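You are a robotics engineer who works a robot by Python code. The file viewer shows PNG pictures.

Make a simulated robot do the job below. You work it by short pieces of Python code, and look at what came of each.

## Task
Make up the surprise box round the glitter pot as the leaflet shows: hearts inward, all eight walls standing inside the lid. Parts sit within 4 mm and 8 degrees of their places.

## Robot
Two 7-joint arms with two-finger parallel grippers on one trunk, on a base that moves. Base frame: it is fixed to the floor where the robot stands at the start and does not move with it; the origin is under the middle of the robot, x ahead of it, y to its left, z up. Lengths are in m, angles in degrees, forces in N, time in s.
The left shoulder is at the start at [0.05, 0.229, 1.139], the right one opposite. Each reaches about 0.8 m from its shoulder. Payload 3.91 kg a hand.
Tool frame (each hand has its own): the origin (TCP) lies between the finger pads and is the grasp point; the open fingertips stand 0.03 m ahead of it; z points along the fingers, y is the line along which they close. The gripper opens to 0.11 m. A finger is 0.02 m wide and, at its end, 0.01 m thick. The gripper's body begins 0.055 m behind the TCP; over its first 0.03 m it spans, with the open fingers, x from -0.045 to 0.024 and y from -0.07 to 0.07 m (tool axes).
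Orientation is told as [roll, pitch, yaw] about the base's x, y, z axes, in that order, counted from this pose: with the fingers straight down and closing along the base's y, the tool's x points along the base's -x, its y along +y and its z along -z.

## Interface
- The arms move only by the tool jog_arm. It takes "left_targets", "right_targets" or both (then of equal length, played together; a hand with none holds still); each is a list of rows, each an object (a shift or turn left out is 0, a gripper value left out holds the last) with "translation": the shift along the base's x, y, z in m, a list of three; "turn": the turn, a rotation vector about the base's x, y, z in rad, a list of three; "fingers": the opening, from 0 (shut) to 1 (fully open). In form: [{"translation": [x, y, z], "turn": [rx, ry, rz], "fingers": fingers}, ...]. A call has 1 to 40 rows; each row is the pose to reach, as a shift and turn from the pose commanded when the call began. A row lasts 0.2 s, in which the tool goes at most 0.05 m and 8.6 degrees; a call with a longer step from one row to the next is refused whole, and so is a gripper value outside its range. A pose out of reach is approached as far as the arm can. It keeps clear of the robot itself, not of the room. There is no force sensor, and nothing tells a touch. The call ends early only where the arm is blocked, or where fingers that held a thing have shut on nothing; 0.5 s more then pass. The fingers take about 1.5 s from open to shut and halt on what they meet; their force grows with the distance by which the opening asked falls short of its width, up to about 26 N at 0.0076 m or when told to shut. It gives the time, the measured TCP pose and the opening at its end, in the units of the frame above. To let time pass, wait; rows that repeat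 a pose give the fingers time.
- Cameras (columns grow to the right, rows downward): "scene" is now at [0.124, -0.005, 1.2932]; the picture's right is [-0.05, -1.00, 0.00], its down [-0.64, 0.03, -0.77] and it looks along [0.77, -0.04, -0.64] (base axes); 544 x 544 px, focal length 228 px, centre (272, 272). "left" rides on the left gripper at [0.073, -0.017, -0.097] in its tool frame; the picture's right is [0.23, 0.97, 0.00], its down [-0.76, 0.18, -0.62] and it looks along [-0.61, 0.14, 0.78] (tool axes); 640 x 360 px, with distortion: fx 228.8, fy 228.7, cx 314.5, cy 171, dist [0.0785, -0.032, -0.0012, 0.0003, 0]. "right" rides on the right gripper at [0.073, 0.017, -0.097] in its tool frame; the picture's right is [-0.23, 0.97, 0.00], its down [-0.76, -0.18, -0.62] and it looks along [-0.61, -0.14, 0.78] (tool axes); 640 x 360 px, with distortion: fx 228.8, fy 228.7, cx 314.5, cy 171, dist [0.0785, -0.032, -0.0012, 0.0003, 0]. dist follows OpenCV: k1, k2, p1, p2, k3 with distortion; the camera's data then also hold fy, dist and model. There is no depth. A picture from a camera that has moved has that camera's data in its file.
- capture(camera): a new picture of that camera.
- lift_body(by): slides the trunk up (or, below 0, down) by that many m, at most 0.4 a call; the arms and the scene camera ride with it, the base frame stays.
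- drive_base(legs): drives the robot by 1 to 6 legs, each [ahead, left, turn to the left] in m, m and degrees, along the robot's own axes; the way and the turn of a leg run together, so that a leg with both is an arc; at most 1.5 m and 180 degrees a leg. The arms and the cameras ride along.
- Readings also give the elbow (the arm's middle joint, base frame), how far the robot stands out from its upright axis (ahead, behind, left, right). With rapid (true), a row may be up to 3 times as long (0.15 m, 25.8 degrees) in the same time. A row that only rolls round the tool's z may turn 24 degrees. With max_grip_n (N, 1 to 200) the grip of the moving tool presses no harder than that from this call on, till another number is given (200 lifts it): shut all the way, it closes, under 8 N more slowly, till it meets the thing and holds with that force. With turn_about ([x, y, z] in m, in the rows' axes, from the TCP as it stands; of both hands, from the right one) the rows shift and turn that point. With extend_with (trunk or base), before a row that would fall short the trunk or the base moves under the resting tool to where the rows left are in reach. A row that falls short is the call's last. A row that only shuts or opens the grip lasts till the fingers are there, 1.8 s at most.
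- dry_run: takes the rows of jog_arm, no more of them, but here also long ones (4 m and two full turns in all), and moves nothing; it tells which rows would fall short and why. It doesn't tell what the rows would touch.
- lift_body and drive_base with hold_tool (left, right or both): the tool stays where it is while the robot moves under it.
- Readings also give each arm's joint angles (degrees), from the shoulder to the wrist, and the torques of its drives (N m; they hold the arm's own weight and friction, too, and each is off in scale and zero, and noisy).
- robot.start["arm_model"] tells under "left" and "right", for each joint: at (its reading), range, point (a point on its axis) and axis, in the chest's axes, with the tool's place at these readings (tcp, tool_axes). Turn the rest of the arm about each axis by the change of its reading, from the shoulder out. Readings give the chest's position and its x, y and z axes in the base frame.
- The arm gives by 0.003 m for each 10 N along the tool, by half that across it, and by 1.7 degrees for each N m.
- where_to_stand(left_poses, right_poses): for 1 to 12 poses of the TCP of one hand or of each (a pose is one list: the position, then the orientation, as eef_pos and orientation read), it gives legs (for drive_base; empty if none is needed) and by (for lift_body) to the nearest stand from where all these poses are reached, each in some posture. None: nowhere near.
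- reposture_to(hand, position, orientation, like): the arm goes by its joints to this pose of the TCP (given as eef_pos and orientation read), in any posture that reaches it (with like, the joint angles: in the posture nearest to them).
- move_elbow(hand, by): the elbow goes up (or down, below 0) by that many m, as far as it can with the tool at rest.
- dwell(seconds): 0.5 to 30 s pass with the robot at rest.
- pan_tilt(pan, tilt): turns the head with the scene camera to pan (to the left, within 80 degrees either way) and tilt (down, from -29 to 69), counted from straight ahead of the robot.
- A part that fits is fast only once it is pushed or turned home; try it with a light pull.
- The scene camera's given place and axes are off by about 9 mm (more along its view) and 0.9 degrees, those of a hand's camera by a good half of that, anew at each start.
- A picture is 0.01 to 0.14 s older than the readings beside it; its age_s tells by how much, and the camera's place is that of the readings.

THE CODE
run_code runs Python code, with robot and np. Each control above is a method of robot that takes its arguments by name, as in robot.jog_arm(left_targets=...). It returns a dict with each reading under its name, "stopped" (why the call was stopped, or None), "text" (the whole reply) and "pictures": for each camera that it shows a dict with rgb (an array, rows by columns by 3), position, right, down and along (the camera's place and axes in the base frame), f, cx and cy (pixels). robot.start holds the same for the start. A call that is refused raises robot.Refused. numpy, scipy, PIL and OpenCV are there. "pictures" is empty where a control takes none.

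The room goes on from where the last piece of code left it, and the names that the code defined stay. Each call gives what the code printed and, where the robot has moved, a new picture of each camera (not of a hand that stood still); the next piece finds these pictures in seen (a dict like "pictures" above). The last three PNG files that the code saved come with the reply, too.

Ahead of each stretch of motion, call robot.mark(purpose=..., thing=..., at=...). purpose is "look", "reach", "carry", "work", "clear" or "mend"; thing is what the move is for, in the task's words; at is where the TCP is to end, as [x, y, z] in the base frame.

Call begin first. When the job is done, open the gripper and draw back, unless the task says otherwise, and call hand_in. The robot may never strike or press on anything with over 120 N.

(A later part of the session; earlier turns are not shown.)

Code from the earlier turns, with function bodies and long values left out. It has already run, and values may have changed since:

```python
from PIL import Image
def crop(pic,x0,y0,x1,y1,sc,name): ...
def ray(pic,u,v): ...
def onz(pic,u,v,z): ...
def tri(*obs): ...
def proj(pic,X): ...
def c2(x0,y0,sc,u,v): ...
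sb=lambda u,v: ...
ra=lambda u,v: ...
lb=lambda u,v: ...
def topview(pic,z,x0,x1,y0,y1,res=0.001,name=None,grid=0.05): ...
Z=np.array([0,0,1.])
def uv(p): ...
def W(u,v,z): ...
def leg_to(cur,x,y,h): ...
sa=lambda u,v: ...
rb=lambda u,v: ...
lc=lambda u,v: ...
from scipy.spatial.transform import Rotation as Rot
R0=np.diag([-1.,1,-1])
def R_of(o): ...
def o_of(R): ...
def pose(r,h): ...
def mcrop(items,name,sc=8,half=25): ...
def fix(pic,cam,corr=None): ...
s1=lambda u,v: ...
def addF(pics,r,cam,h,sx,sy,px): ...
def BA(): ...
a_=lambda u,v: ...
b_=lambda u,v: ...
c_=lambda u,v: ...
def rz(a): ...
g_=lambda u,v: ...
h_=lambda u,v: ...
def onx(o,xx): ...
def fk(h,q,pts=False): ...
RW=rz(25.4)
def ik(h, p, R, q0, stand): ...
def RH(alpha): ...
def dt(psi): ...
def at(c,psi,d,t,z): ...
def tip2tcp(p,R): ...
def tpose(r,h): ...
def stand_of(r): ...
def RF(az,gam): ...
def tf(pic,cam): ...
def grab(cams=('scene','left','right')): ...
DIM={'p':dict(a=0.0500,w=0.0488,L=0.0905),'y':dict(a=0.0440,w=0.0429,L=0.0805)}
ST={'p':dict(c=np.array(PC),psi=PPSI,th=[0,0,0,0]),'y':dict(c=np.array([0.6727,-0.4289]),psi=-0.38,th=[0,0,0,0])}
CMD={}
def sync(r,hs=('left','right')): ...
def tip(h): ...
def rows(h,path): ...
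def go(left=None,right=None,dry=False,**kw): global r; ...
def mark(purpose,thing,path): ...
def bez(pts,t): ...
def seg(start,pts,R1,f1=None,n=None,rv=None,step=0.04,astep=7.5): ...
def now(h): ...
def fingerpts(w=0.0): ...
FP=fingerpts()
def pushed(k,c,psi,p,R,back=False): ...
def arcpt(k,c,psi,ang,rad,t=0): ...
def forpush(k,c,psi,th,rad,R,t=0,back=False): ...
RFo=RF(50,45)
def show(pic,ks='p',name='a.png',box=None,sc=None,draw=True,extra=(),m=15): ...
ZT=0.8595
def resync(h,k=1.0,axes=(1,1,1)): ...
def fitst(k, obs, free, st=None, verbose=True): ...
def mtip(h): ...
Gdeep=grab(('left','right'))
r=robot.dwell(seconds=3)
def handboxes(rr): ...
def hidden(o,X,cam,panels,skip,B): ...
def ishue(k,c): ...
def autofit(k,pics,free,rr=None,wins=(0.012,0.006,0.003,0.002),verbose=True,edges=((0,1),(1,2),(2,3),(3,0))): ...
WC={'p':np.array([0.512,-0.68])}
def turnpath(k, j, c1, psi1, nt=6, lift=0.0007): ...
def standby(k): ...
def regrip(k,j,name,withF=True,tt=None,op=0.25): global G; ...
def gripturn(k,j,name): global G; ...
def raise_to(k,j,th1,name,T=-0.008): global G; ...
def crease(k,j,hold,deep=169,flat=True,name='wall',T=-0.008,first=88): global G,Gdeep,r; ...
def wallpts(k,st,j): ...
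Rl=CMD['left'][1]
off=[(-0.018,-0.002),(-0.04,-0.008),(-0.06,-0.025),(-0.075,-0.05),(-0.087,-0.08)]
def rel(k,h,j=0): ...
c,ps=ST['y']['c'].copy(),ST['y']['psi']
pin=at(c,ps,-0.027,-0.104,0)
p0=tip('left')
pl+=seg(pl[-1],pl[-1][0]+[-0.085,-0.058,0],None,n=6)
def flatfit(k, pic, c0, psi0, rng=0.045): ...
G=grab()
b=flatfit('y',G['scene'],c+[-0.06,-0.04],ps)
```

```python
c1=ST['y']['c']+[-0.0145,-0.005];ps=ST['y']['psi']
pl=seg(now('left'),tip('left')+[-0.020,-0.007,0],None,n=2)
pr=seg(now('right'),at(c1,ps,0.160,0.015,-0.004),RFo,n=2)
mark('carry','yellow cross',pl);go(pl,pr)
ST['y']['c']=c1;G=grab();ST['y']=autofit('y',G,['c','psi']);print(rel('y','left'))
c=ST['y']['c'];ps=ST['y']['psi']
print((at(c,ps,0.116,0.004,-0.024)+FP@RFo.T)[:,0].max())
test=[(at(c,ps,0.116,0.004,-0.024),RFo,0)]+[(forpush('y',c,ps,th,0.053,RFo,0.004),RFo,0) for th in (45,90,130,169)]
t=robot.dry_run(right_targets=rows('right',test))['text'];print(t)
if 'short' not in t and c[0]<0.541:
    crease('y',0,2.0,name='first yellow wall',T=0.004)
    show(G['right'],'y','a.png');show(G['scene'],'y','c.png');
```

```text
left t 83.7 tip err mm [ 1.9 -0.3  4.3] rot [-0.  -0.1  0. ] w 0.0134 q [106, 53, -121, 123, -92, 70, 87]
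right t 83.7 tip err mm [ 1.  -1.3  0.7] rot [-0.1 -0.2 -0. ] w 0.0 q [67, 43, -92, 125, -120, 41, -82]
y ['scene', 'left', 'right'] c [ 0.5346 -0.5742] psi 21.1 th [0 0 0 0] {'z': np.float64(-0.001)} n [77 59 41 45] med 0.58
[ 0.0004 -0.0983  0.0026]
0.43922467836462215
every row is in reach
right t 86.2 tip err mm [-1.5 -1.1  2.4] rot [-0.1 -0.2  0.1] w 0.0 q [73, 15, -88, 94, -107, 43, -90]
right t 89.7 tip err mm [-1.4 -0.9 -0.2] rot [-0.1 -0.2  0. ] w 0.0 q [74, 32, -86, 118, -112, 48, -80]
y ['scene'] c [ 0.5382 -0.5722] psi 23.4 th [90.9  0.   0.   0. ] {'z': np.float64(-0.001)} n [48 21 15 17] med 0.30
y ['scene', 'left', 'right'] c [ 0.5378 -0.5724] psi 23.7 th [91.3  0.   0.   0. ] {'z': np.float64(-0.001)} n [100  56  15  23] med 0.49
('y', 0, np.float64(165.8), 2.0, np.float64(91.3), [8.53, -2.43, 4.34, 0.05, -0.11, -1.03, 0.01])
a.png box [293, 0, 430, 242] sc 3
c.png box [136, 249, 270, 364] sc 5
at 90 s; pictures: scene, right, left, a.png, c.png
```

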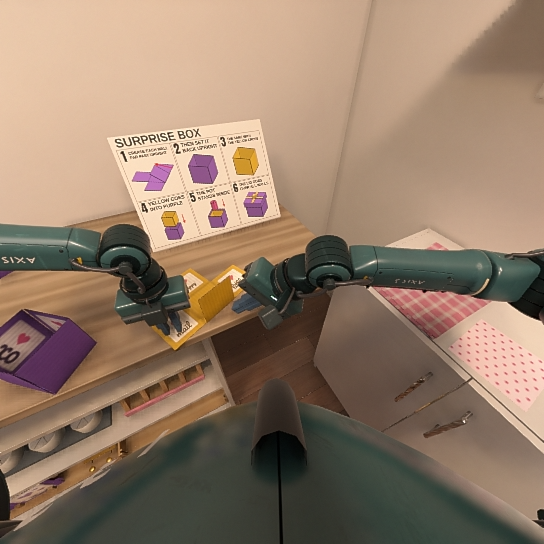

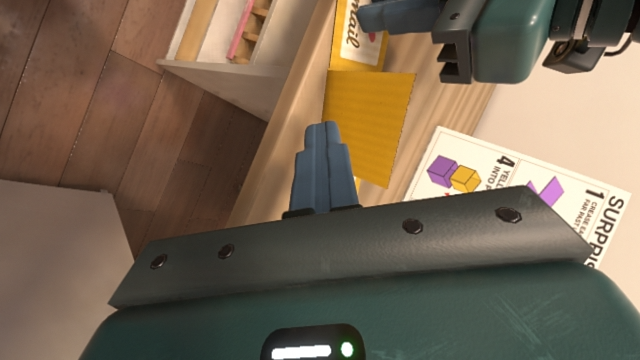

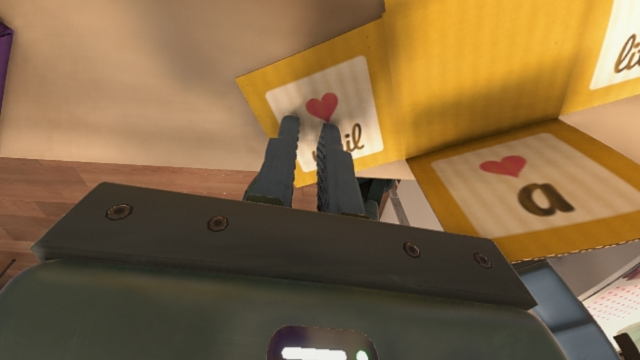

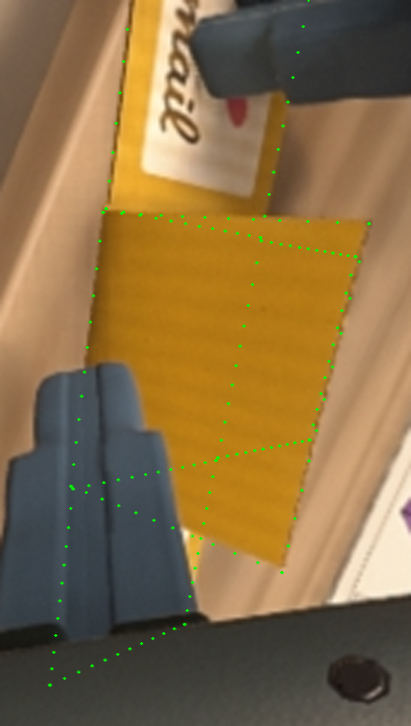

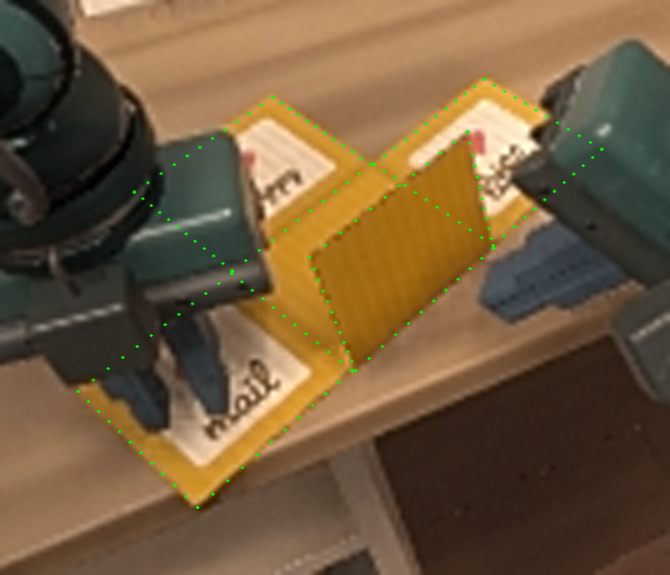

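```python
WC['y']=np.array([0.506,-0.62])
c,ps=ST['y']['c'],ST['y']['psi']
gp=at(c,ps,0.0432,0.029,0.063)
pl=seg(now('left'),[tip('left')+0.12*Z,at(c,ps,0.0,-0.06,0.13),gp+0.06*Z,gp+0.029*Z],RH(ps+90),0.25,n=8)
pl+=seg(pl[-1],gp,None,n=2)
pr=seg(now('right'),[standby('y')+0.06*Z,standby('y')],RFo,n=5)
mark('reach','first yellow wall',pl);go(pl,pr)
G=grab();ST['y']=autofit('y',G,['c','psi',0]);print(rel('y','left'))
def foldtest(k,j,T):
    c=ST[k]['c'];ps=ST[k]['psi']-90*j
    test=[(at(c,ps,0.116,T,-0.024),RFo,0)]+[(forpush(k,c,ps,th,0.053,RFo,T),RFo,0) for th in (45,90,114,130,145,156,169)]
    t=robot.dry_run(right_targets=rows('right',test))['text'];print(t,(test[0][0]+FP@RFo.T)[:,0].max());return 'short' not in t
if np.linalg.norm(ST['y']['c']-c)<0.004:
    gripturn('y',0,'yellow cross');foldtest('y',1,-0.012)
show(G['right'],'y','a.png',box=[320,0,640,240]);
```

```text
left t 92.0 tip err mm [-0.4 -0.8  2.4] rot [0.2 0.1 0. ] w 0.0275 q [106, 30, -110, 102, -78, 76, 31]
right t 92.0 tip err mm [ 0.3 -0.3  1.6] rot [ 0.  -0.1  0.1] w 0.0 q [67, 55, -89, 119, -95, 38, -112]
y ['scene', 'left', 'right'] c [ 0.5378 -0.5721] psi 23.5 th [91.  0.  0.  0.] {'z': np.float64(-0.001)} n [76 49 85 63] med 0.39
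[0.044  0.0299 0.0654]
left t 96.0 tip err mm [-0.5 -0.5  1.7] rot [-0.3  0.1  0.3] w 0.0007 q [112, 26, -119, 91, -70, 71, 136]
y ['scene', 'left', 'right'] c [ 0.5058 -0.6221] psi 140.1 th [90.7  0.   0.   0. ] {'z': np.float64(-0.001)} n [67 66 64 61] med 0.55
every row is in reach 0.43358655374257216
a.png box [320, 0, 640, 240] sc 2
at 96 s; pictures: scene, right, left, a.png
```

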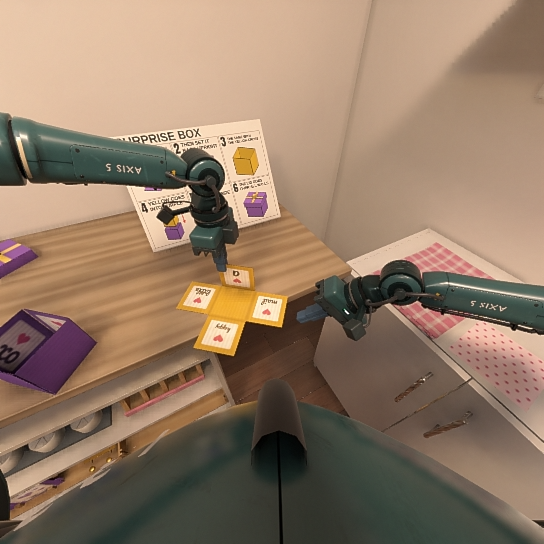

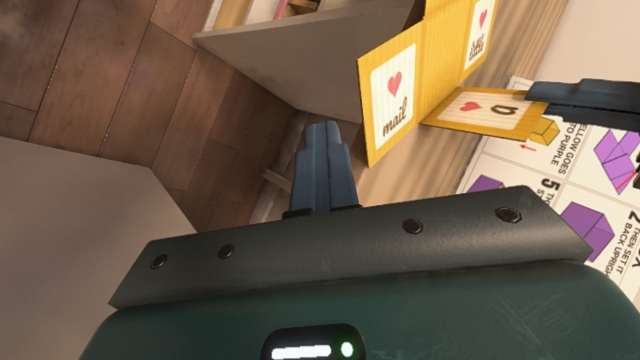

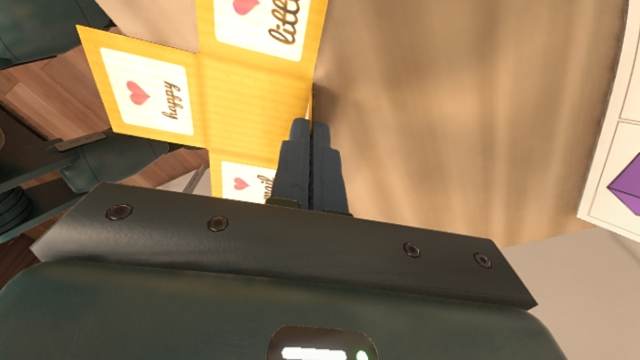

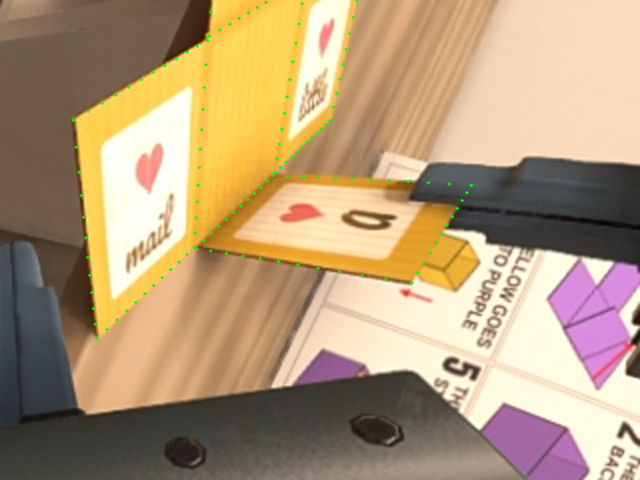

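```python
def regrip(k,j,name,tt,zz,op=0.25):
    global G
    c=ST[k]['c'];ps=ST[k]['psi']-90*j;D=DIM[k]
    gp=at(c,ps,D['a']+0.5*zz*np.cos(np.radians(ST[k]['th'][j])),tt,zz)
    p0,Ra,f=now('left')
    pl=[(p0,Ra,op),(p0+0.028*Z,Ra,op)]
    pl+=seg(pl[-1],[(p0+gp)/2+0.045*Z,gp+0.028*Z],RH(ps+90),astep=8.4)
    pl+=seg(pl[-1],gp,None,n=2)
    pr=seg(now('right'),[standby(k)+0.06*Z,standby(k)],RFo,n=4)
    mark('reach',name,pl);go(pl,pr)
    G=grab();autofit(k,{'scene':G['scene']},['c','psi']+list(range(j+1)));ST[k]=autofit(k,G,['c','psi']+list(range(j+1)));print(rel(k,'left',j))
crease('y',1,2.0,name='second yellow wall',T=-0.012)
show(G['right'],'y','a.png');Image.fromarray(Gdeep['right']['rgb']).save('b.png')
if 89.5<ST['y']['th'][1]<95 and not r['stopped']:
    regrip('y',1,'second yellow wall',0.027,0.062)
```

```text
right t 98.4 tip err mm [-0.4 -1.5  2.4] rot [ 0.  -0.3  0. ] w 0.0 q [72, 25, -88, 104, -109, 43, -89]
right t 101.9 tip err mm [ 0.3  0.4 -2.3] rot [-0.2 -0.2  0.1] w 0.0 q [75, 44, -86, 119, -99, 45, -96]
y ['scene'] c [ 0.5063 -0.6211] psi 139.9 th [89.4 91.2  0.   0. ] {'z': np.float64(-0.001)} n [25 47 36 36] med 0.43
y ['scene', 'left', 'right'] c [ 0.5066 -0.6212] psi 140.2 th [90.8 91.5  0.   0. ] {'z': np.float64(-0.001)} n [52 91 73 74] med 0.62
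('y', 1, np.float64(165.7), 2.0, np.float64(91.5), [7.09, -2.68, 3.36, 0.3, -0.13, -0.56, 0.05])
a.png box [261, 0, 463, 185] sc 3
left t 105.3 tip err mm [ 0.9  0.1 -0.7] rot [ 0.1  0.  -0.2] w 0.0276 q [105, 19, -109, 93, -76, 76, 58]
right t 105.3 tip err mm [-0.7 -0.6 -2.4] rot [-0.1 -0.2  0.1] w 0.0 q [68, 55, -90, 119, -95, 37, -112]
y ['scene'] c [ 0.5062 -0.6215] psi 139.8 th [91.1 91.5  0.   0. ] {'z': np.float64(-0.001)} n [29 44 36 36] med 0.31
y ['scene', 'left', 'right'] c [ 0.5067 -0.6218] psi 139.7 th [89.  91.3  0.   0. ] {'z': np.float64(-0.001)} n [84 88 51 72] med 0.69
[0.0419 0.0275 0.0613]
at 105 s; pictures: scene, left, a.png, b.png
```

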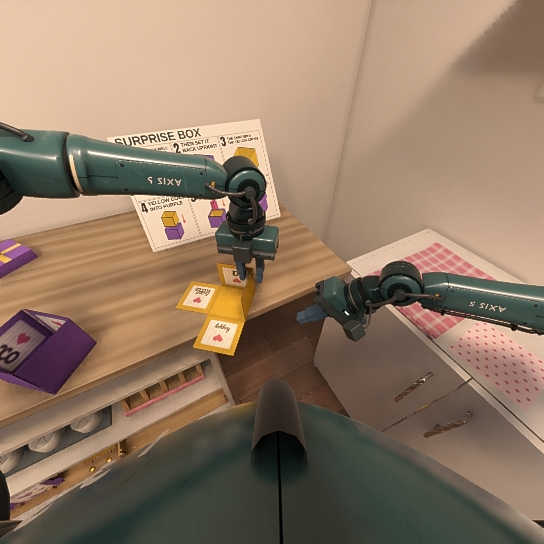

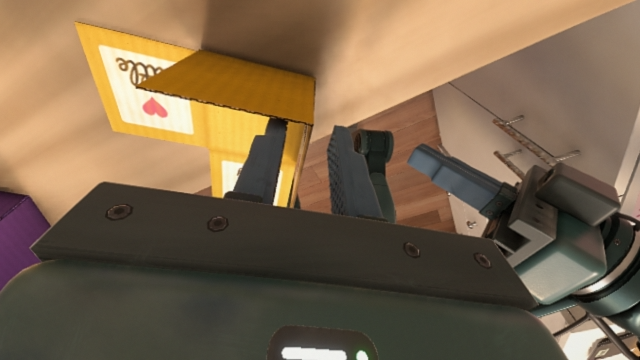

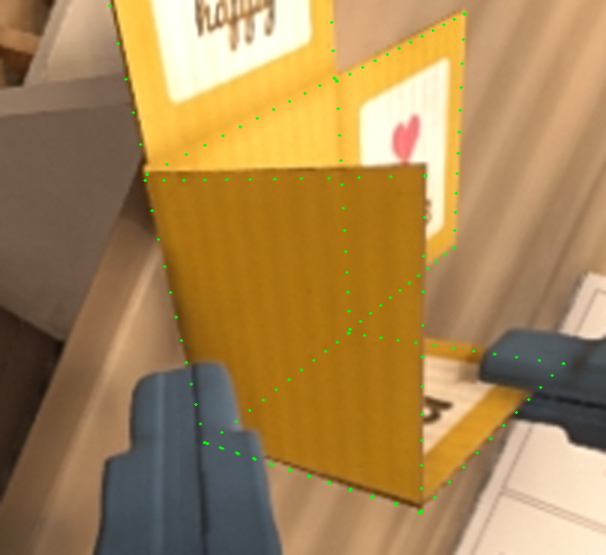

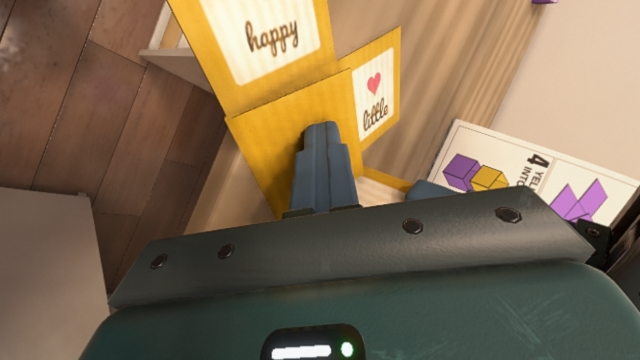

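```python
if gripturn('y',1,'yellow cross') and foldtest('y',2,-0.012):
    crease('y',2,2.0,name='third yellow wall',T=-0.012)
    if 89.5<ST['y']['th'][2]<95 and not r['stopped']:
        regrip('y',2,'third yellow wall',0.027,0.063)
        if np.linalg.norm(ST['y']['c']-WC['y'])<0.005:
            gripturn('y',2,'yellow cross');foldtest('y',3,-0.010)
for c in ('scene','left'): autofit('y',{c:G[c]},['c','psi',0,1])
show(G['left'],'y','b.png',box=[80,0,380,220],sc=3);
```

```text
left t 108.6 tip err mm [ 1.  -0.6  1.1] rot [ 0.   0.  -0.1] w 0.0003 q [111, 26, -118, 91, -71, 72, 136]
y ['scene', 'left', 'right'] c [ 0.5063 -0.6216] psi 229.6 th [89.4 91.   0.   0. ] {'z': np.float64(-0.001)} n [92 52 75 70] med 0.74
every row is in reach 0.43328760188705656
right t 111.2 tip err mm [-1.  -0.2  3. ] rot [ 0.  -0.3  0.1] w 0.0 q [72, 25, -88, 104, -109, 43, -88]
right t 114.7 tip err mm [-2.1 -0.   0.5] rot [-0.1 -0.2  0.1] w 0.0 q [74, 44, -85, 119, -99, 45, -96]
y ['scene'] c [ 0.5062 -0.6213] psi 229.8 th [89.7 89.3 91.7  0. ] {'z': np.float64(-0.001)} n [29 23 47 36] med 0.34
y ['scene', 'left', 'right'] c [ 0.5073 -0.6215] psi 230.0 th [89.8 91.5 91.9  0. ] {'z': np.float64(-0.001)} n [98 41 92 80] med 0.67
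('y', 2, np.float64(165.1), 2.0, np.float64(91.9), [7.48, -0.65, 3.78, 0.91, 0.01, -0.57, -0.04])
left t 118.1 tip err mm [ 0.5 -0.9  0.3] rot [ 0.   0.  -0.2] w 0.0274 q [105, 20, -108, 93, -77, 77, 58]
right t 118.1 tip err mm [-0.9 -0.4  0.4] rot [-0.1 -0.1  0.1] w 0.0 q [67, 55, -88, 119, -95, 38, -112]
y ['scene'] c [ 0.5061 -0.6214] psi 229.8 th [89.5 90.5 91.5  0. ] {'z': np.float64(-0.001)} n [32 28 47 36] med 0.34
y ['scene', 'left', 'right'] c [ 0.5065 -0.6209] psi 229.6 th [90.1 89.5 90.9  0. ] {'z': np.float64(-0.001)} n [56 84 85 49] med 0.54
[0.043  0.0293 0.0633]
left t 121.4 tip err mm [1.1 0.3 2.4] rot [-0.3 -0.   0.2] w 0.0003 q [110, 26, -118, 91, -71, 72, 136]
y ['scene', 'left', 'right'] c [ 0.5063 -0.6221] psi 320.3 th [89.7 89.3 91.   0. ] {'z': np.float64(-0.001)} n [69 90 54 68] med 0.70
every row is in reach 0.4358488307124156
y ['scene'] c [ 0.5058 -0.6222] psi 320.9 th [88.7 89.3 91.   0. ] {'z': np.float64(-0.001)} n [47 18 26 36] med 0.49
y ['left'] c [ 0.5064 -0.6224] psi 319.7 th [89.8 89.1 91.   0. ] {'z': np.float64(-0.001)} n [14 48  0  3] med 0.31
b.png box [80, 0, 380, 220] sc 3
at 121 s; pictures: scene, left, b.png
```

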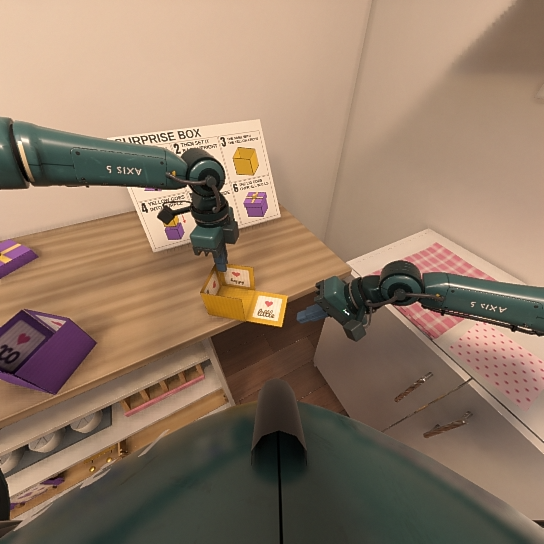

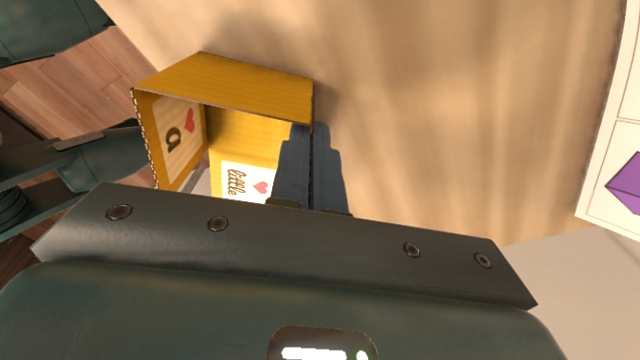

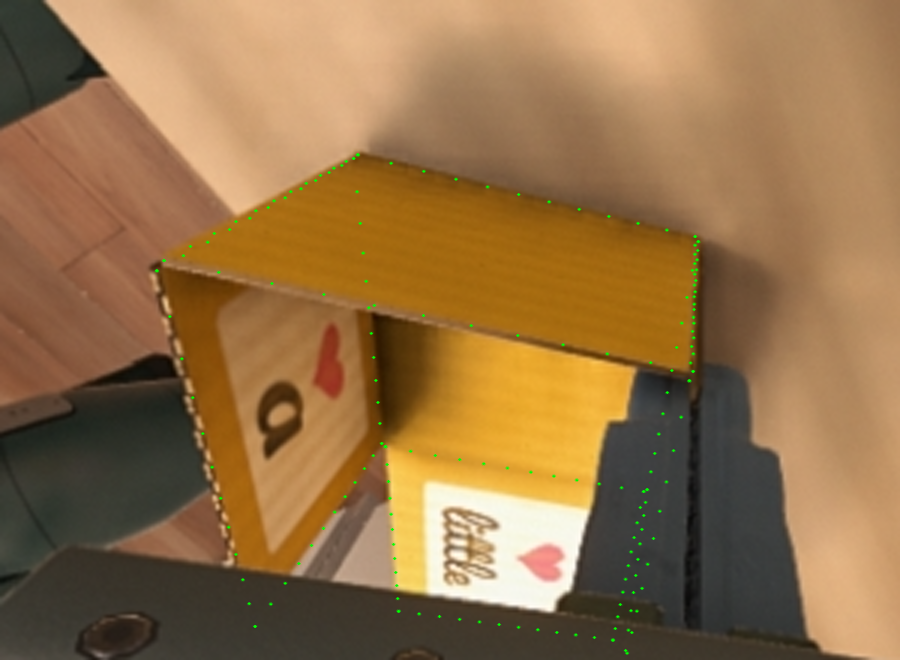

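```python
ST['y']['th'][2]=90
raise_to('y',3,94,'last yellow wall',T=-0.010)
s1=autofit('y',{'left':G['left']},['c','psi',0,1]);s2=autofit('y',G,[3])
if np.linalg.norm(s1['c']-ST['y']['c'])<0.002 and s2['th'][3]>92:
    crease('y',3,2.8,flat=False,first=100,name='last yellow wall',T=-0.010)
show(G['right'],'y','a.png');show(G['scene'],'y','c.png');
```

```text
right t 123.1 tip err mm [-0.8  0.2  0.2] rot [-0.2 -0.1  0.1] w 0.0 q [74, 35, -85, 112, -103, 46, -92]
93.61501728490876 [8.73, 0.43, 5.16, 1.23, -0.03, -1.33, 0.05] [14.66, -0.32, 4.69, -1.35, -0.01, -0.15, 0.04]
y ['scene'] c [ 0.5065 -0.6219] psi 319.8 th [88.6 89.9 89.  94.6] {'z': np.float64(-0.001)} n [48 20 17 26] med 0.41
y ['left'] c [ 0.5054 -0.6218] psi 319.6 th [90.5 89.3 90.  94. ] {'z': np.float64(-0.001)} n [ 8 48  0  1] med 0.40
y ['left'] c [ 0.5054 -0.6218] psi 319.6 th [90.5 89.3 90.  94. ] {'z': np.float64(-0.001)} n [ 8 48  0  1] med 0.40
y ['scene', 'left', 'right'] c [ 0.5063 -0.6221] psi 320.3 th [89.7 89.3 90.  95. ] {'z': np.float64(-0.001)} n [103  96  29  56] med 0.94
right t 124.4 tip err mm [ 0.2 -0.7  3.3] rot [-0.  -0.4 -0.1] w 0.0 q [71, 25, -88, 103, -108, 44, -90]
right t 128.7 tip err mm [ 1.5  0.5 -0.5] rot [-0.1 -0.2  0.1] w 0.0 q [74, 44, -85, 118, -98, 45, -97]
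y ['scene'] c [ 0.5062 -0.6217] psi 319.6 th [88.4 89.8 88.5 93.2] {'z': np.float64(-0.001)} n [48 18 24 37] med 0.43
y ['scene', 'left', 'right'] c [ 0.5056 -0.6215] psi 319.3 th [88.6 89.4 88.9 93.9] {'z': np.float64(-0.001)} n [99 80 42 78] med 0.51
('y', 3, np.float64(164.9), 2.8, np.float64(93.9), [7.12, -2.65, 3.16, 0.3, -0.12, -0.55, 0.04])
a.png box [291, 0, 479, 181] sc 4
c.png box [184, 246, 270, 335] sc 8
at 129 s; pictures: scene, right, a.png, c.png
```

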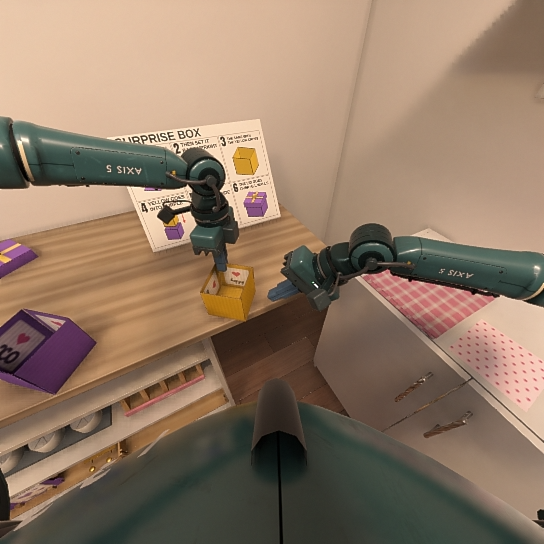

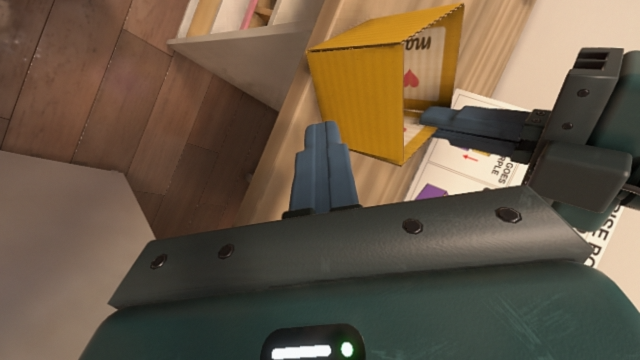

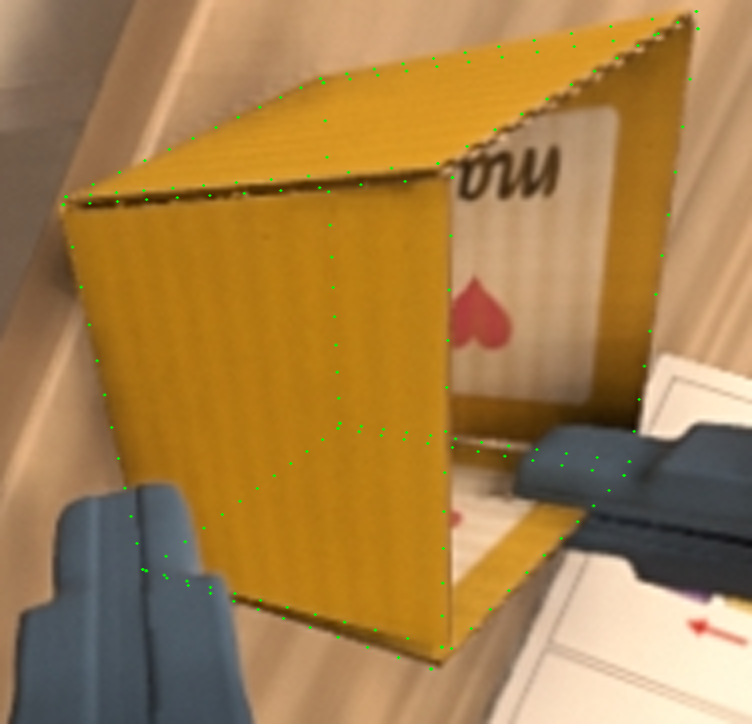

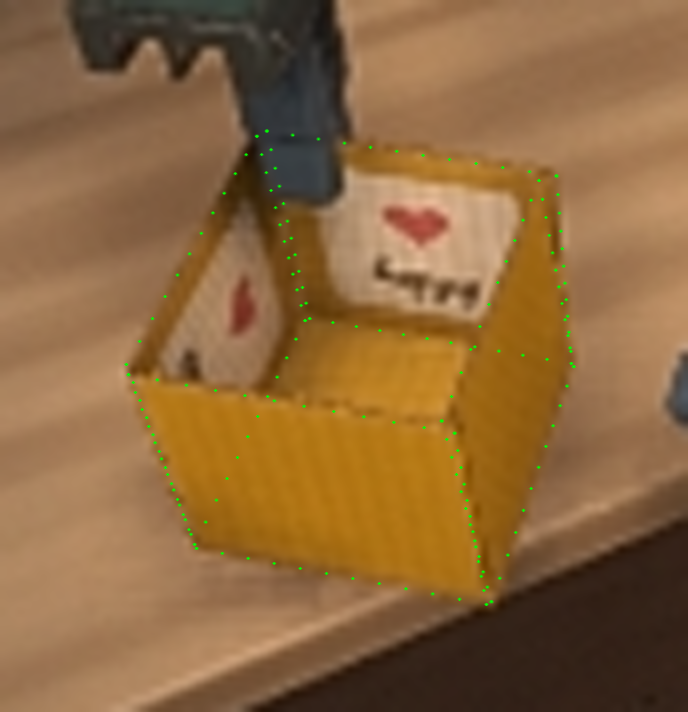

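```python
ST['y'].update(c=np.array([0.506,-0.6218]),psi=319.8);ST['y']['th']=[89.7,89.4,90,93.4]
c=ST['y']['c'];p0,Rl,f=now('left')
gp=at(c,49.8,0.008,0,0.0737)
pl=[(p0,Rl,0.25),(p0+0.028*Z,Rl,0.33)]
pl+=seg(pl[-1],gp+0.018*Z,None,1.0,n=4);pl+=seg(pl[-1],gp+0.012*Z,None,n=1);pl+=seg(pl[-1],gp,None,n=2)
pr=seg(now('right'),at(c,50,0.135,-0.01,0.06),None,n=3)
mark('reach','yellow box',pl);go(pl,pr)
G=grab();autofit('y',{'left':G['left']},['c','psi',0,1,2]);ST['y']=autofit('y',G,['c','psi',0,1,2,3]);print(rel('y','left',3))
show(G['right'],'y','a.png',box=[300,0,560,220],sc=4,draw=False);
```

```text
left t 130.8 tip err mm [1.2 0.6 0.1] rot [-0.2  0.1  0. ] w 0.1102 q [113, 26, -116, 102, -72, 71, 147]
right t 130.8 tip err mm [ 2.2 -0.  -0.6] rot [ 0.  -0.1  0. ] w 0.0 q [73, 52, -83, 121, -93, 45, -103]
y ['left'] c [ 0.507  -0.6222] psi 320.1 th [90.5 88.7 89.8 93.4] {'z': np.float64(-0.001)} n [20 40 19 31] med 0.63
y ['scene', 'left', 'right'] c [ 0.5044 -0.6199] psi 320.4 th [92.8 88.7 88.5 93.8] {'z': np.float64(-0.001)} n [ 82  69  63 116] med 0.78
[0.0072 0.0029 0.0738]
a.png box [300, 0, 560, 220] sc 4
at 131 s; pictures: scene, right, left, a.png
```

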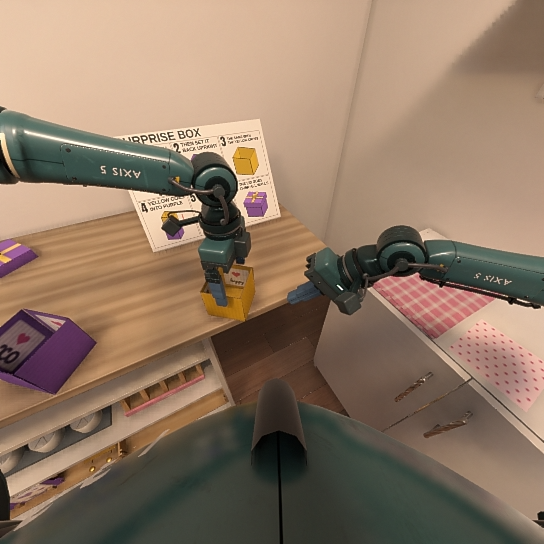

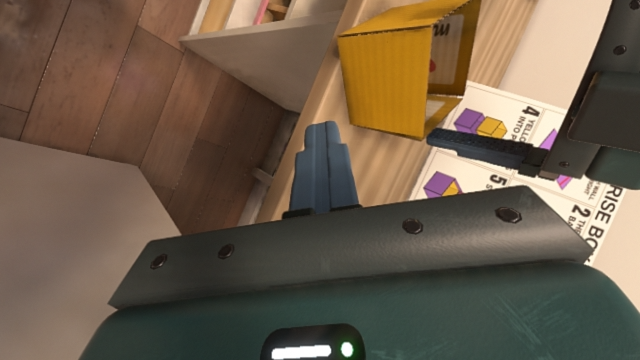

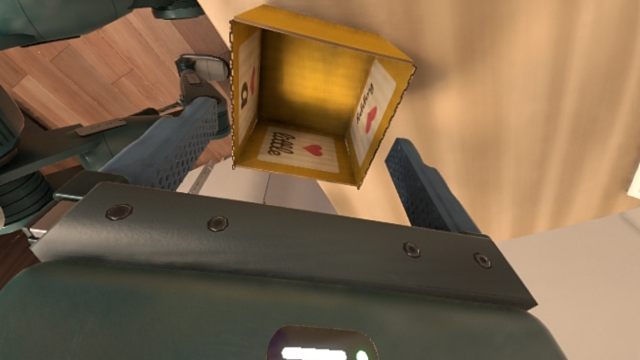

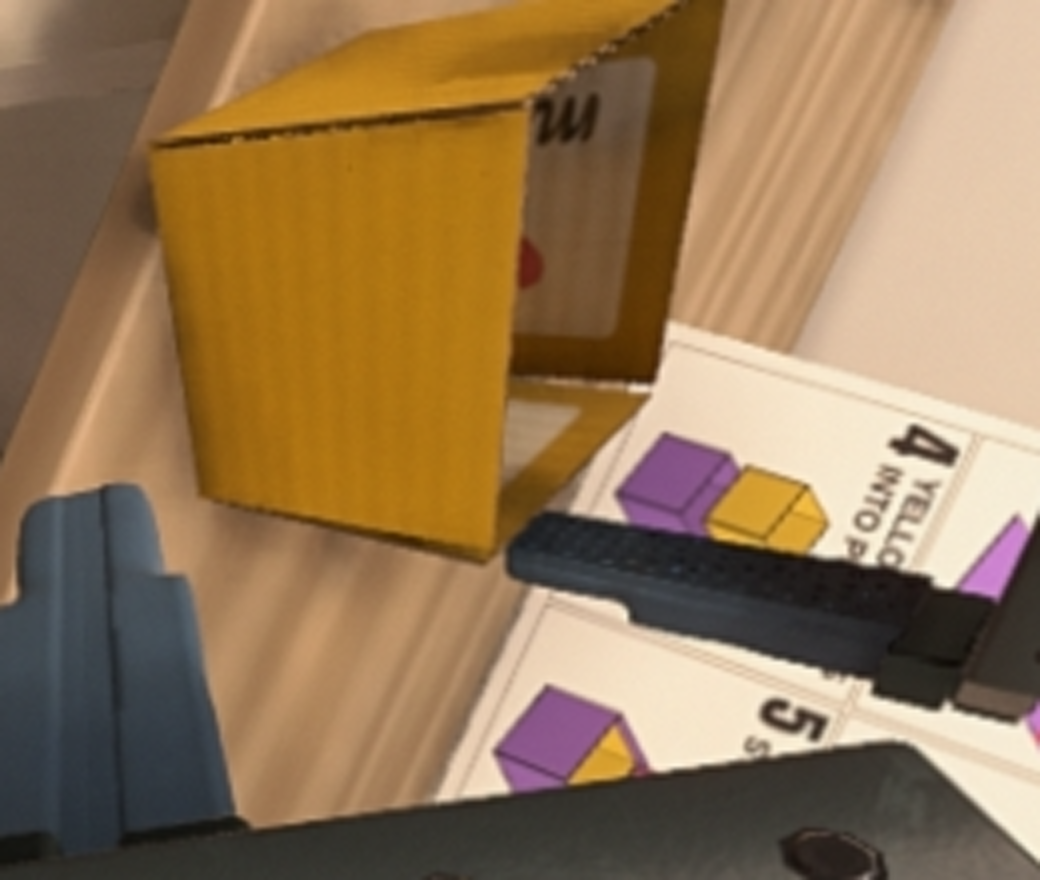

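```python
ST['y'].update(c=np.array([0.506,-0.6218]),psi=319.9);ST['y']['th']=[90.2,89.2,90.2,93.5]
pl=[(tip('left'),Rl,0.080/0.11)]
mark('reach','yellow box',pl);go(pl,max_grip_n=7)
G=grab();ST['y']=autofit('y',G,['c','psi',1,3],wins=(0.003,0.002));print(rel('y','left',3))
show(G['right'],'y','a.png',box=[300,0,560,220],sc=4,draw=False);show(G['left'],'y','b.png',box=[190,0,450,210],sc=4);
```

```text
left t 132.8 tip err mm [1.2 0.7 0.6] rot [-0.1  0.1  0. ] w 0.088 q [113, 26, -116, 102, -72, 71, 147]
y ['scene', 'left', 'right'] c [ 0.5061 -0.621 ] psi 321.4 th [90.2 89.2 90.2 93.5] {'z': np.float64(-0.001)} n [ 77  76  57 116] med 0.93
[0.0074 0.0008 0.0743]
a.png box [300, 0, 560, 220] sc 4
b.png box [190, 0, 450, 210] sc 4
at 133 s; pictures: scene, left, a.png, b.png
```

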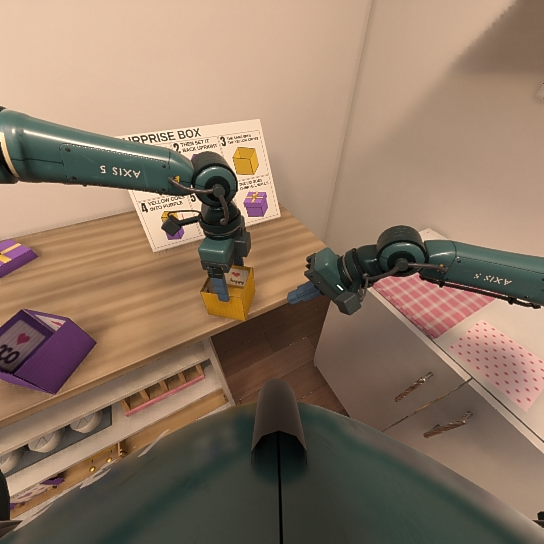

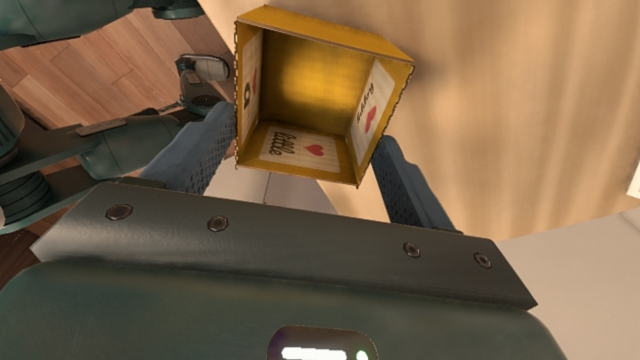

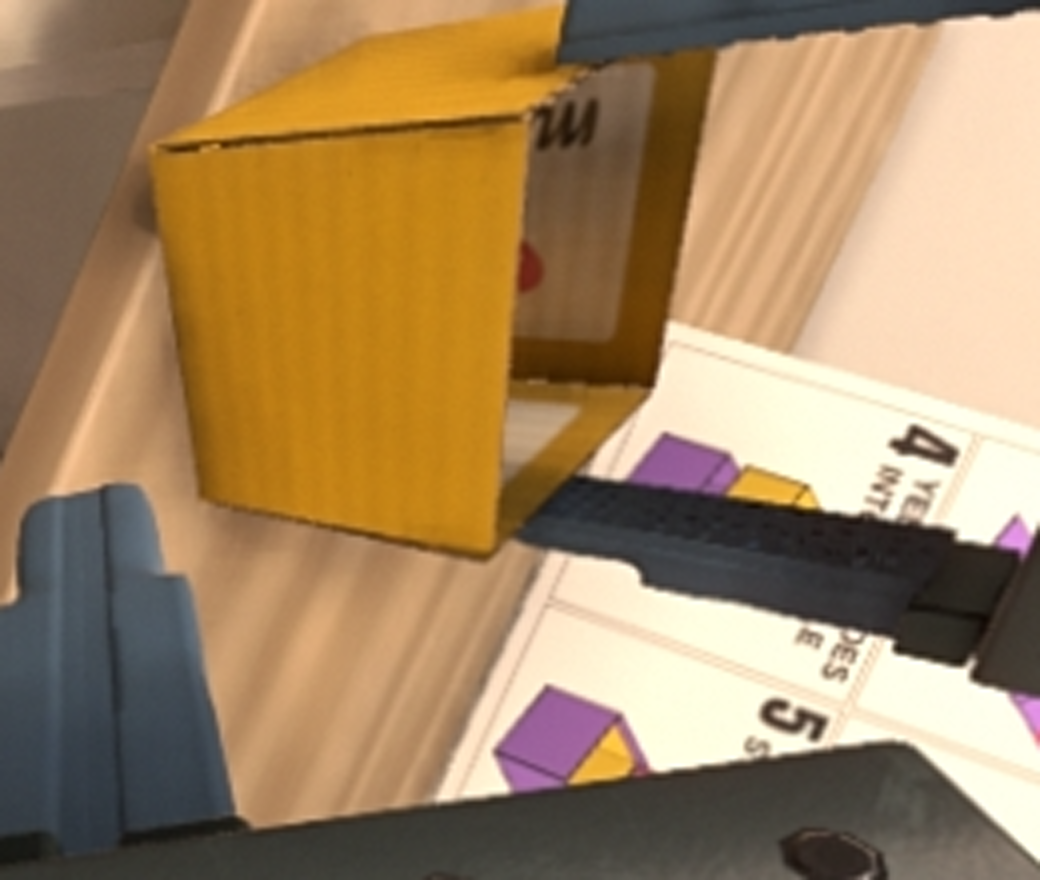

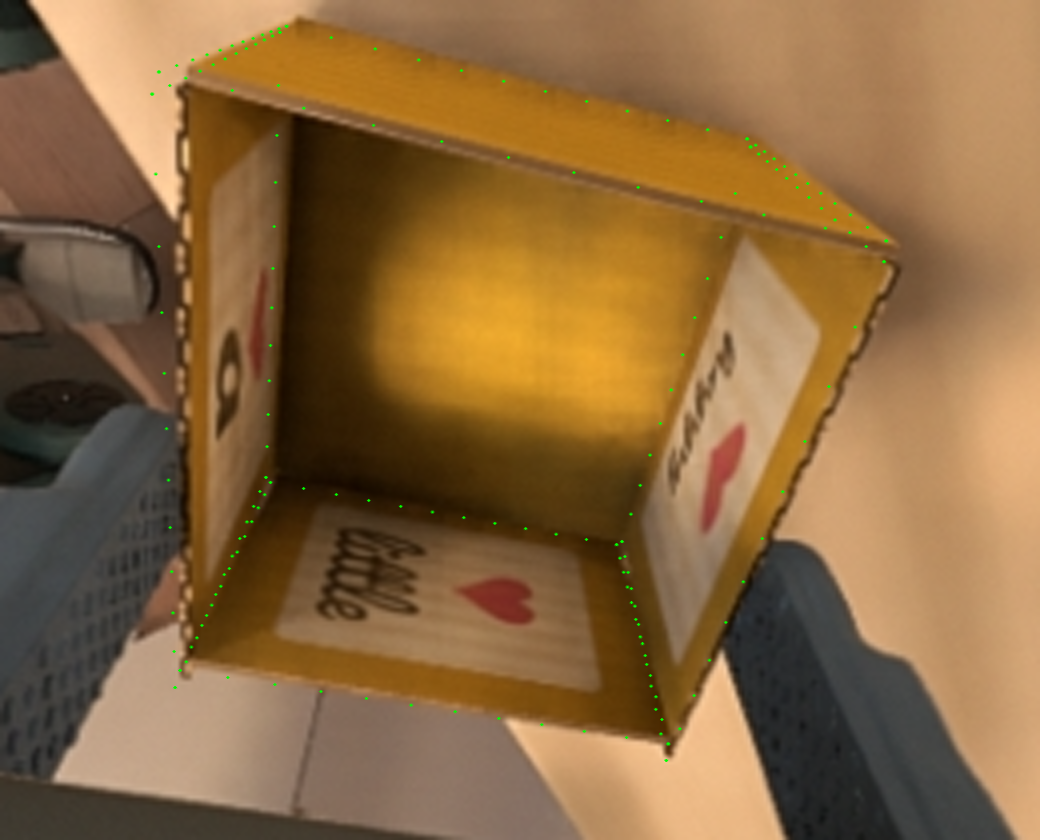

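```python
sd=stand_of(r);print(sd)
for nm,px in dict(wheel_front=(229,68),wheel_back=(180,65),other=(200,10),leg=(150,105)).items():
    print(nm,[(rz(-sd[2])@(onz(G['left'],*px,z)-[sd[0],sd[1],0])).round(3).tolist() for z in (0.05,0.2)])
crop(G['left'],0,0,320,240,3,'a.png')
def RT(az,lean,roll=0): # hand pointing along azimuth az, leaning 'lean' from vertical; roll 0: camera behind/below, 180: camera ahead/above
    return rz(az)@Rot.from_euler('y',-lean,degrees=True).as_matrix()@rz(roll)@R0
BX=np.array([0.537,-0.268]);q0=np.array(r['left_joint angles'])
for stand in [(0.13,-0.33,-10,1.2),(0.15,-0.33,-20,1.2),(0.17,-0.35,0,1.2)]:
    print(stand)
    for nm,p,R,q7 in [('nest',np.r_[BX,1.04],RH(230),130),('pot',[0.555,-0.127,0.885],RH(95),0),('potin',np.r_[BX,0.885],RH(95),0),('lid45',[0.936,-0.1135,0.893],RT(0,45,180),60),('lid55',[0.936,-0.1135,0.893],RT(0,55,180),60),('lidon',np.r_[BX,0.99],RT(-77,45,180),60),('lidon2',np.r_[BX,0.99],RT(13,45,180),60)]:
        qq=q0.copy();qq[6]=q7
        q,e,P=ik('left',tip2tcp(np.array(p),R),R,qq,stand);print(' ',nm,q.round(0),round(e,2),'elb',P[3].round(2),'wr',P[5].round(2))
```

```text
(np.float64(0.07117725843544982), np.float64(-0.4954200620499871), -28.4, np.float64(1.1385))
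wheel_front [[0.102, -0.114, 0.05], [0.153, -0.073, 0.2]]
wheel_back [[-0.09, -0.11, 0.05], [-0.011, -0.07, 0.2]]
other [[0.044, 0.073, 0.05], [0.103, 0.086, 0.2]]
leg [[-0.281, -0.282, 0.05], [-0.173, -0.217, 0.2]]
(0.13, -0.33, -10, 1.2)
  nest [ 118.   38. -111.  116.  -71.   78.  131.] 0.0 elb [0.28 0.41 0.11] wr [0.39 0.13 0.06]
  pot [ 103.   61. -125.  118.  -95.   66.  -19.] 0.0 elb [0.22 0.49 0.03] wr [ 0.38  0.27 -0.1 ]
  potin [ 101.   34. -122.  114.  -92.   63.    3.] 0.0 elb [0.31 0.39 0.04] wr [ 0.39  0.13 -0.09]
  lid45 [  86.   28. -122.   43. -101.   26.   48.] 0.0 elb [ 0.33  0.36 -0.03] wr [ 0.6   0.33 -0.15]
  lid55 [  78.   34. -107.   52. -142.   26.   73.] 0.0 elb [ 0.31  0.39 -0.06] wr [ 0.58  0.32 -0.18]
  lidon [  96.   72. -109.  131.  -88.   34.  -13.] 0.0 elb [0.16 0.52 0.01] wr [ 0.33  0.28 -0.05]
  lidon2 [ 104.   23. -115.  138. -126.  101.  139.] 0.0 elb [0.34 0.33 0.06] wr [ 0.25  0.07 -0.05]
(0.15, -0.33, -20, 1.2)
  nest [ 121.   53. -112.  129.  -73.   82.  141.] 0.0 elb [0.23 0.47 0.1 ] wr [0.34 0.19 0.06]
  pot [  98.   82. -119.  130. -103.   73.  -15.] 0.0 elb [ 0.11  0.53 -0.  ] wr [ 0.31  0.33 -0.1 ]
  potin [ 102.   49. -124.  127.  -99.   65.   12.] 0.0 elb [0.26 0.45 0.03] wr [ 0.34  0.19 -0.09]
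  lid45 [  87.   53. -115.   68. -128.   33.   67.] 0.0 elb [ 0.25  0.46 -0.02] wr [ 0.52  0.42 -0.15]
  lid55 [  76.   56. -102.   73. -156.   34.   85.] 0.0 elb [ 0.23  0.48 -0.05] wr [ 0.5   0.41 -0.18]
  lidon [  97.   92. -111.  143.  -95.   37.  -10.] 0.0 elb [ 0.06  0.54 -0.01] wr [ 0.26  0.32 -0.05]
  lidon2 [ 104.   26. -118.  144. -120.  107.  151.] 1.4 elb [0.33 0.35 0.06] wr [ 0.22  0.1  -0.06]
(0.17, -0.35, 0, 1.2)
  nest [ 118.   30. -109.  117.  -70.   76.  130.] 0.0 elb [0.3  0.37 0.12] wr [0.37 0.08 0.06]
  pot [ 103.   51. -125.  118.  -94.   64.  -20.] 0.0 elb [0.25 0.46 0.04] wr [ 0.39  0.22 -0.09]
  potin [ 100.   26. -120.  115.  -92.   63.    2.] 0.0 elb [0.33 0.35 0.04] wr [ 0.37  0.08 -0.09]
  lid45 [  86.   19. -122.   44. -102.   26.   47.] 0.0 elb [ 0.35  0.32 -0.03] wr [ 0.61  0.24 -0.15]
  lid55 [  78.   25. -106.   52. -143.   26.   71.] 0.0 elb [ 0.33  0.34 -0.06] wr [ 0.59  0.24 -0.18]
  lidon [  94.   64. -107.  131.  -86.   35.  -16.] 0.0 elb [0.2  0.5  0.01] wr [ 0.33  0.23 -0.05]
  lidon2 [ 103.   15. -113.  139. -127.  102.  139.] 0.0 elb [0.35 0.29 0.06] wr [ 0.22  0.05 -0.05]
at 133 s; pictures: a.png
```

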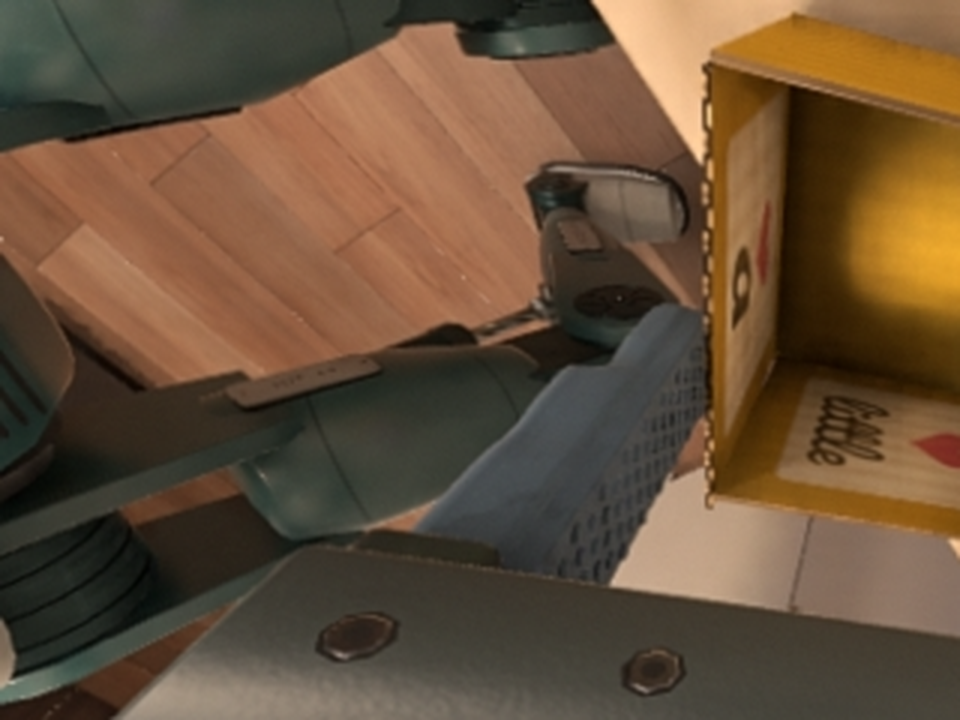

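```python
def inhand(k,pic,rr=None):
    return autofit(k,{'left':pic},['c','psi','z','tilt'],rr,wins=(0.004,0.002,0.0015))
ST['y'].update(c=mtip('left')[0][:2]-0.0074*dt(50)[0][:2],psi=320.0);ST['y']['th']=[90.4,89.2,90.4,93.5]
Ggrip=G
C=rz(sd[2]);park=np.r_[(C@[0.41,-0.12,0])[:2]+sd[:2],0.975]
pl=seg(now('left'),tip('left')+0.008*Z,None,n=1);pl+=seg(pl[-1],tip('left')+0.13*Z,None,n=5)
pr=seg(now('right'),park,RF(sd[2]+100,45),n=5)
go(pl,pr,dry=True)
robot.mark(purpose='carry',thing='yellow box',at=(RW@np.r_[BX,0.983]).tolist());go(pl,pr)
G=grab();print(np.abs(G['left']['rgb'][20:170,245:350].astype(int)-Ggrip['left']['rgb'][20:170,245:350]).mean())
```

```text
every row is in reach
left t 134.4 tip err mm [ 0.5 -1.   2.6] rot [-0.2  0.1  0. ] w 0.088 q [125, 26, -109, 95, -59, 86, 141]
right t 134.4 tip err mm [1.5 0.9 1. ] rot [ 0.3 -0.1  0.3] w 0.0 q [75, 59, -73, 108, -59, 69, -147]
3.8854391534391532
at 134 s; pictures: scene, right, left
```

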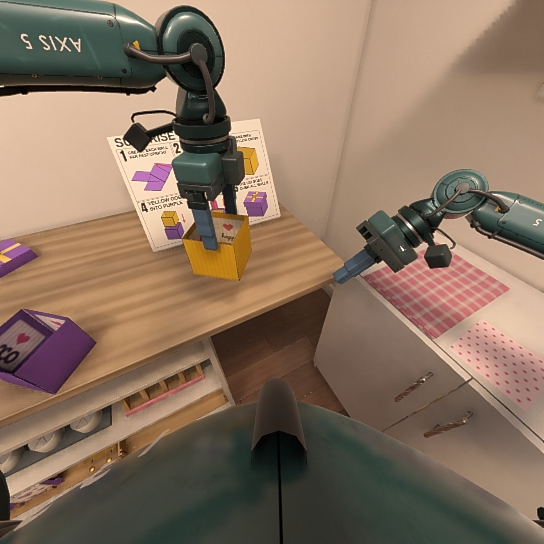

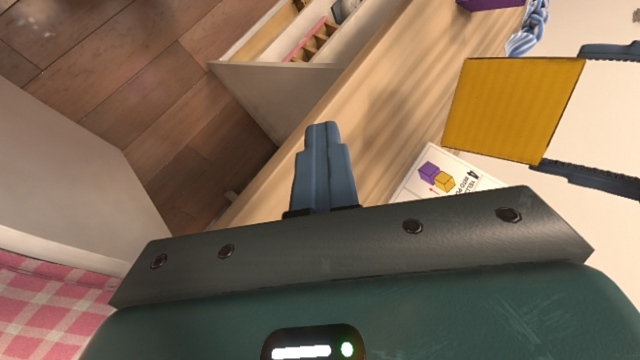

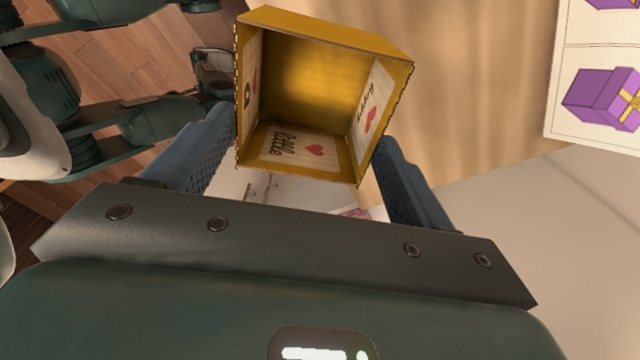

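```python
g=W(0.15,-0.34,0)
leg=leg_to(r['robot x, y, heading'],g[0],g[1],25.4-14);print(leg)
r=robot.drive_base(legs=[leg]);print(r['stopped'],r['left_grip_width'],r['time_s']);sync(r);sd=stand_of(r);print(sd,mtip('left')[0],o_of(mtip('left')[1]))
G=grab()
def yheld():
    p,R=mtip('left');al=o_of(R)[2]%360
    ST['y'].update(c=(p-0.0074*R[:,0]+0.0755*R[:,2])[:2],psi=al+90,z=p[2]-ZT-0.0753)
yheld()
for c in G: 
    try: autofit('p',{c:G[c]},['c','psi',0,1,2,3])
    except Exception as e: print(c,'no view')
show(G['scene'],'py','a.png');show(G['left'],'py','b.png');
```

```text
[0.01565964759532275, 0.1743881026291384, 14.399999999999999]
None 0.088 136.7
(np.float64(0.15004598300612662), np.float64(-0.3374826558265256), -14.299999999999999, np.float64(1.1382)) [ 0.6003 -0.3602  1.0639] [   0.    -0.1 -115.7]
p ['scene'] c [ 0.5373 -0.2674] psi 320.6 th [90.3 89.5 89.9 89.6] {'z': np.float64(-0.001)} n [33 24 24 36] med 0.34
p ['left'] c [ 0.5369 -0.268 ] psi 319.7 th [90.2 89.5 90.  90.8] {'z': np.float64(-0.001)} n [ 0  0  0 11] med 0.08
p ['right'] c [ 0.5362 -0.2681] psi 319.9 th [90.2 89.9 90.1 91. ] {'z': np.float64(-0.001)} n [ 0  9 42 15] med 0.17
a.png box [127, 196, 273, 380] sc 4
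b.png box [115, 0, 415, 218] sc 2
at 137 s; pictures: scene, right, left, a.png, b.png
```

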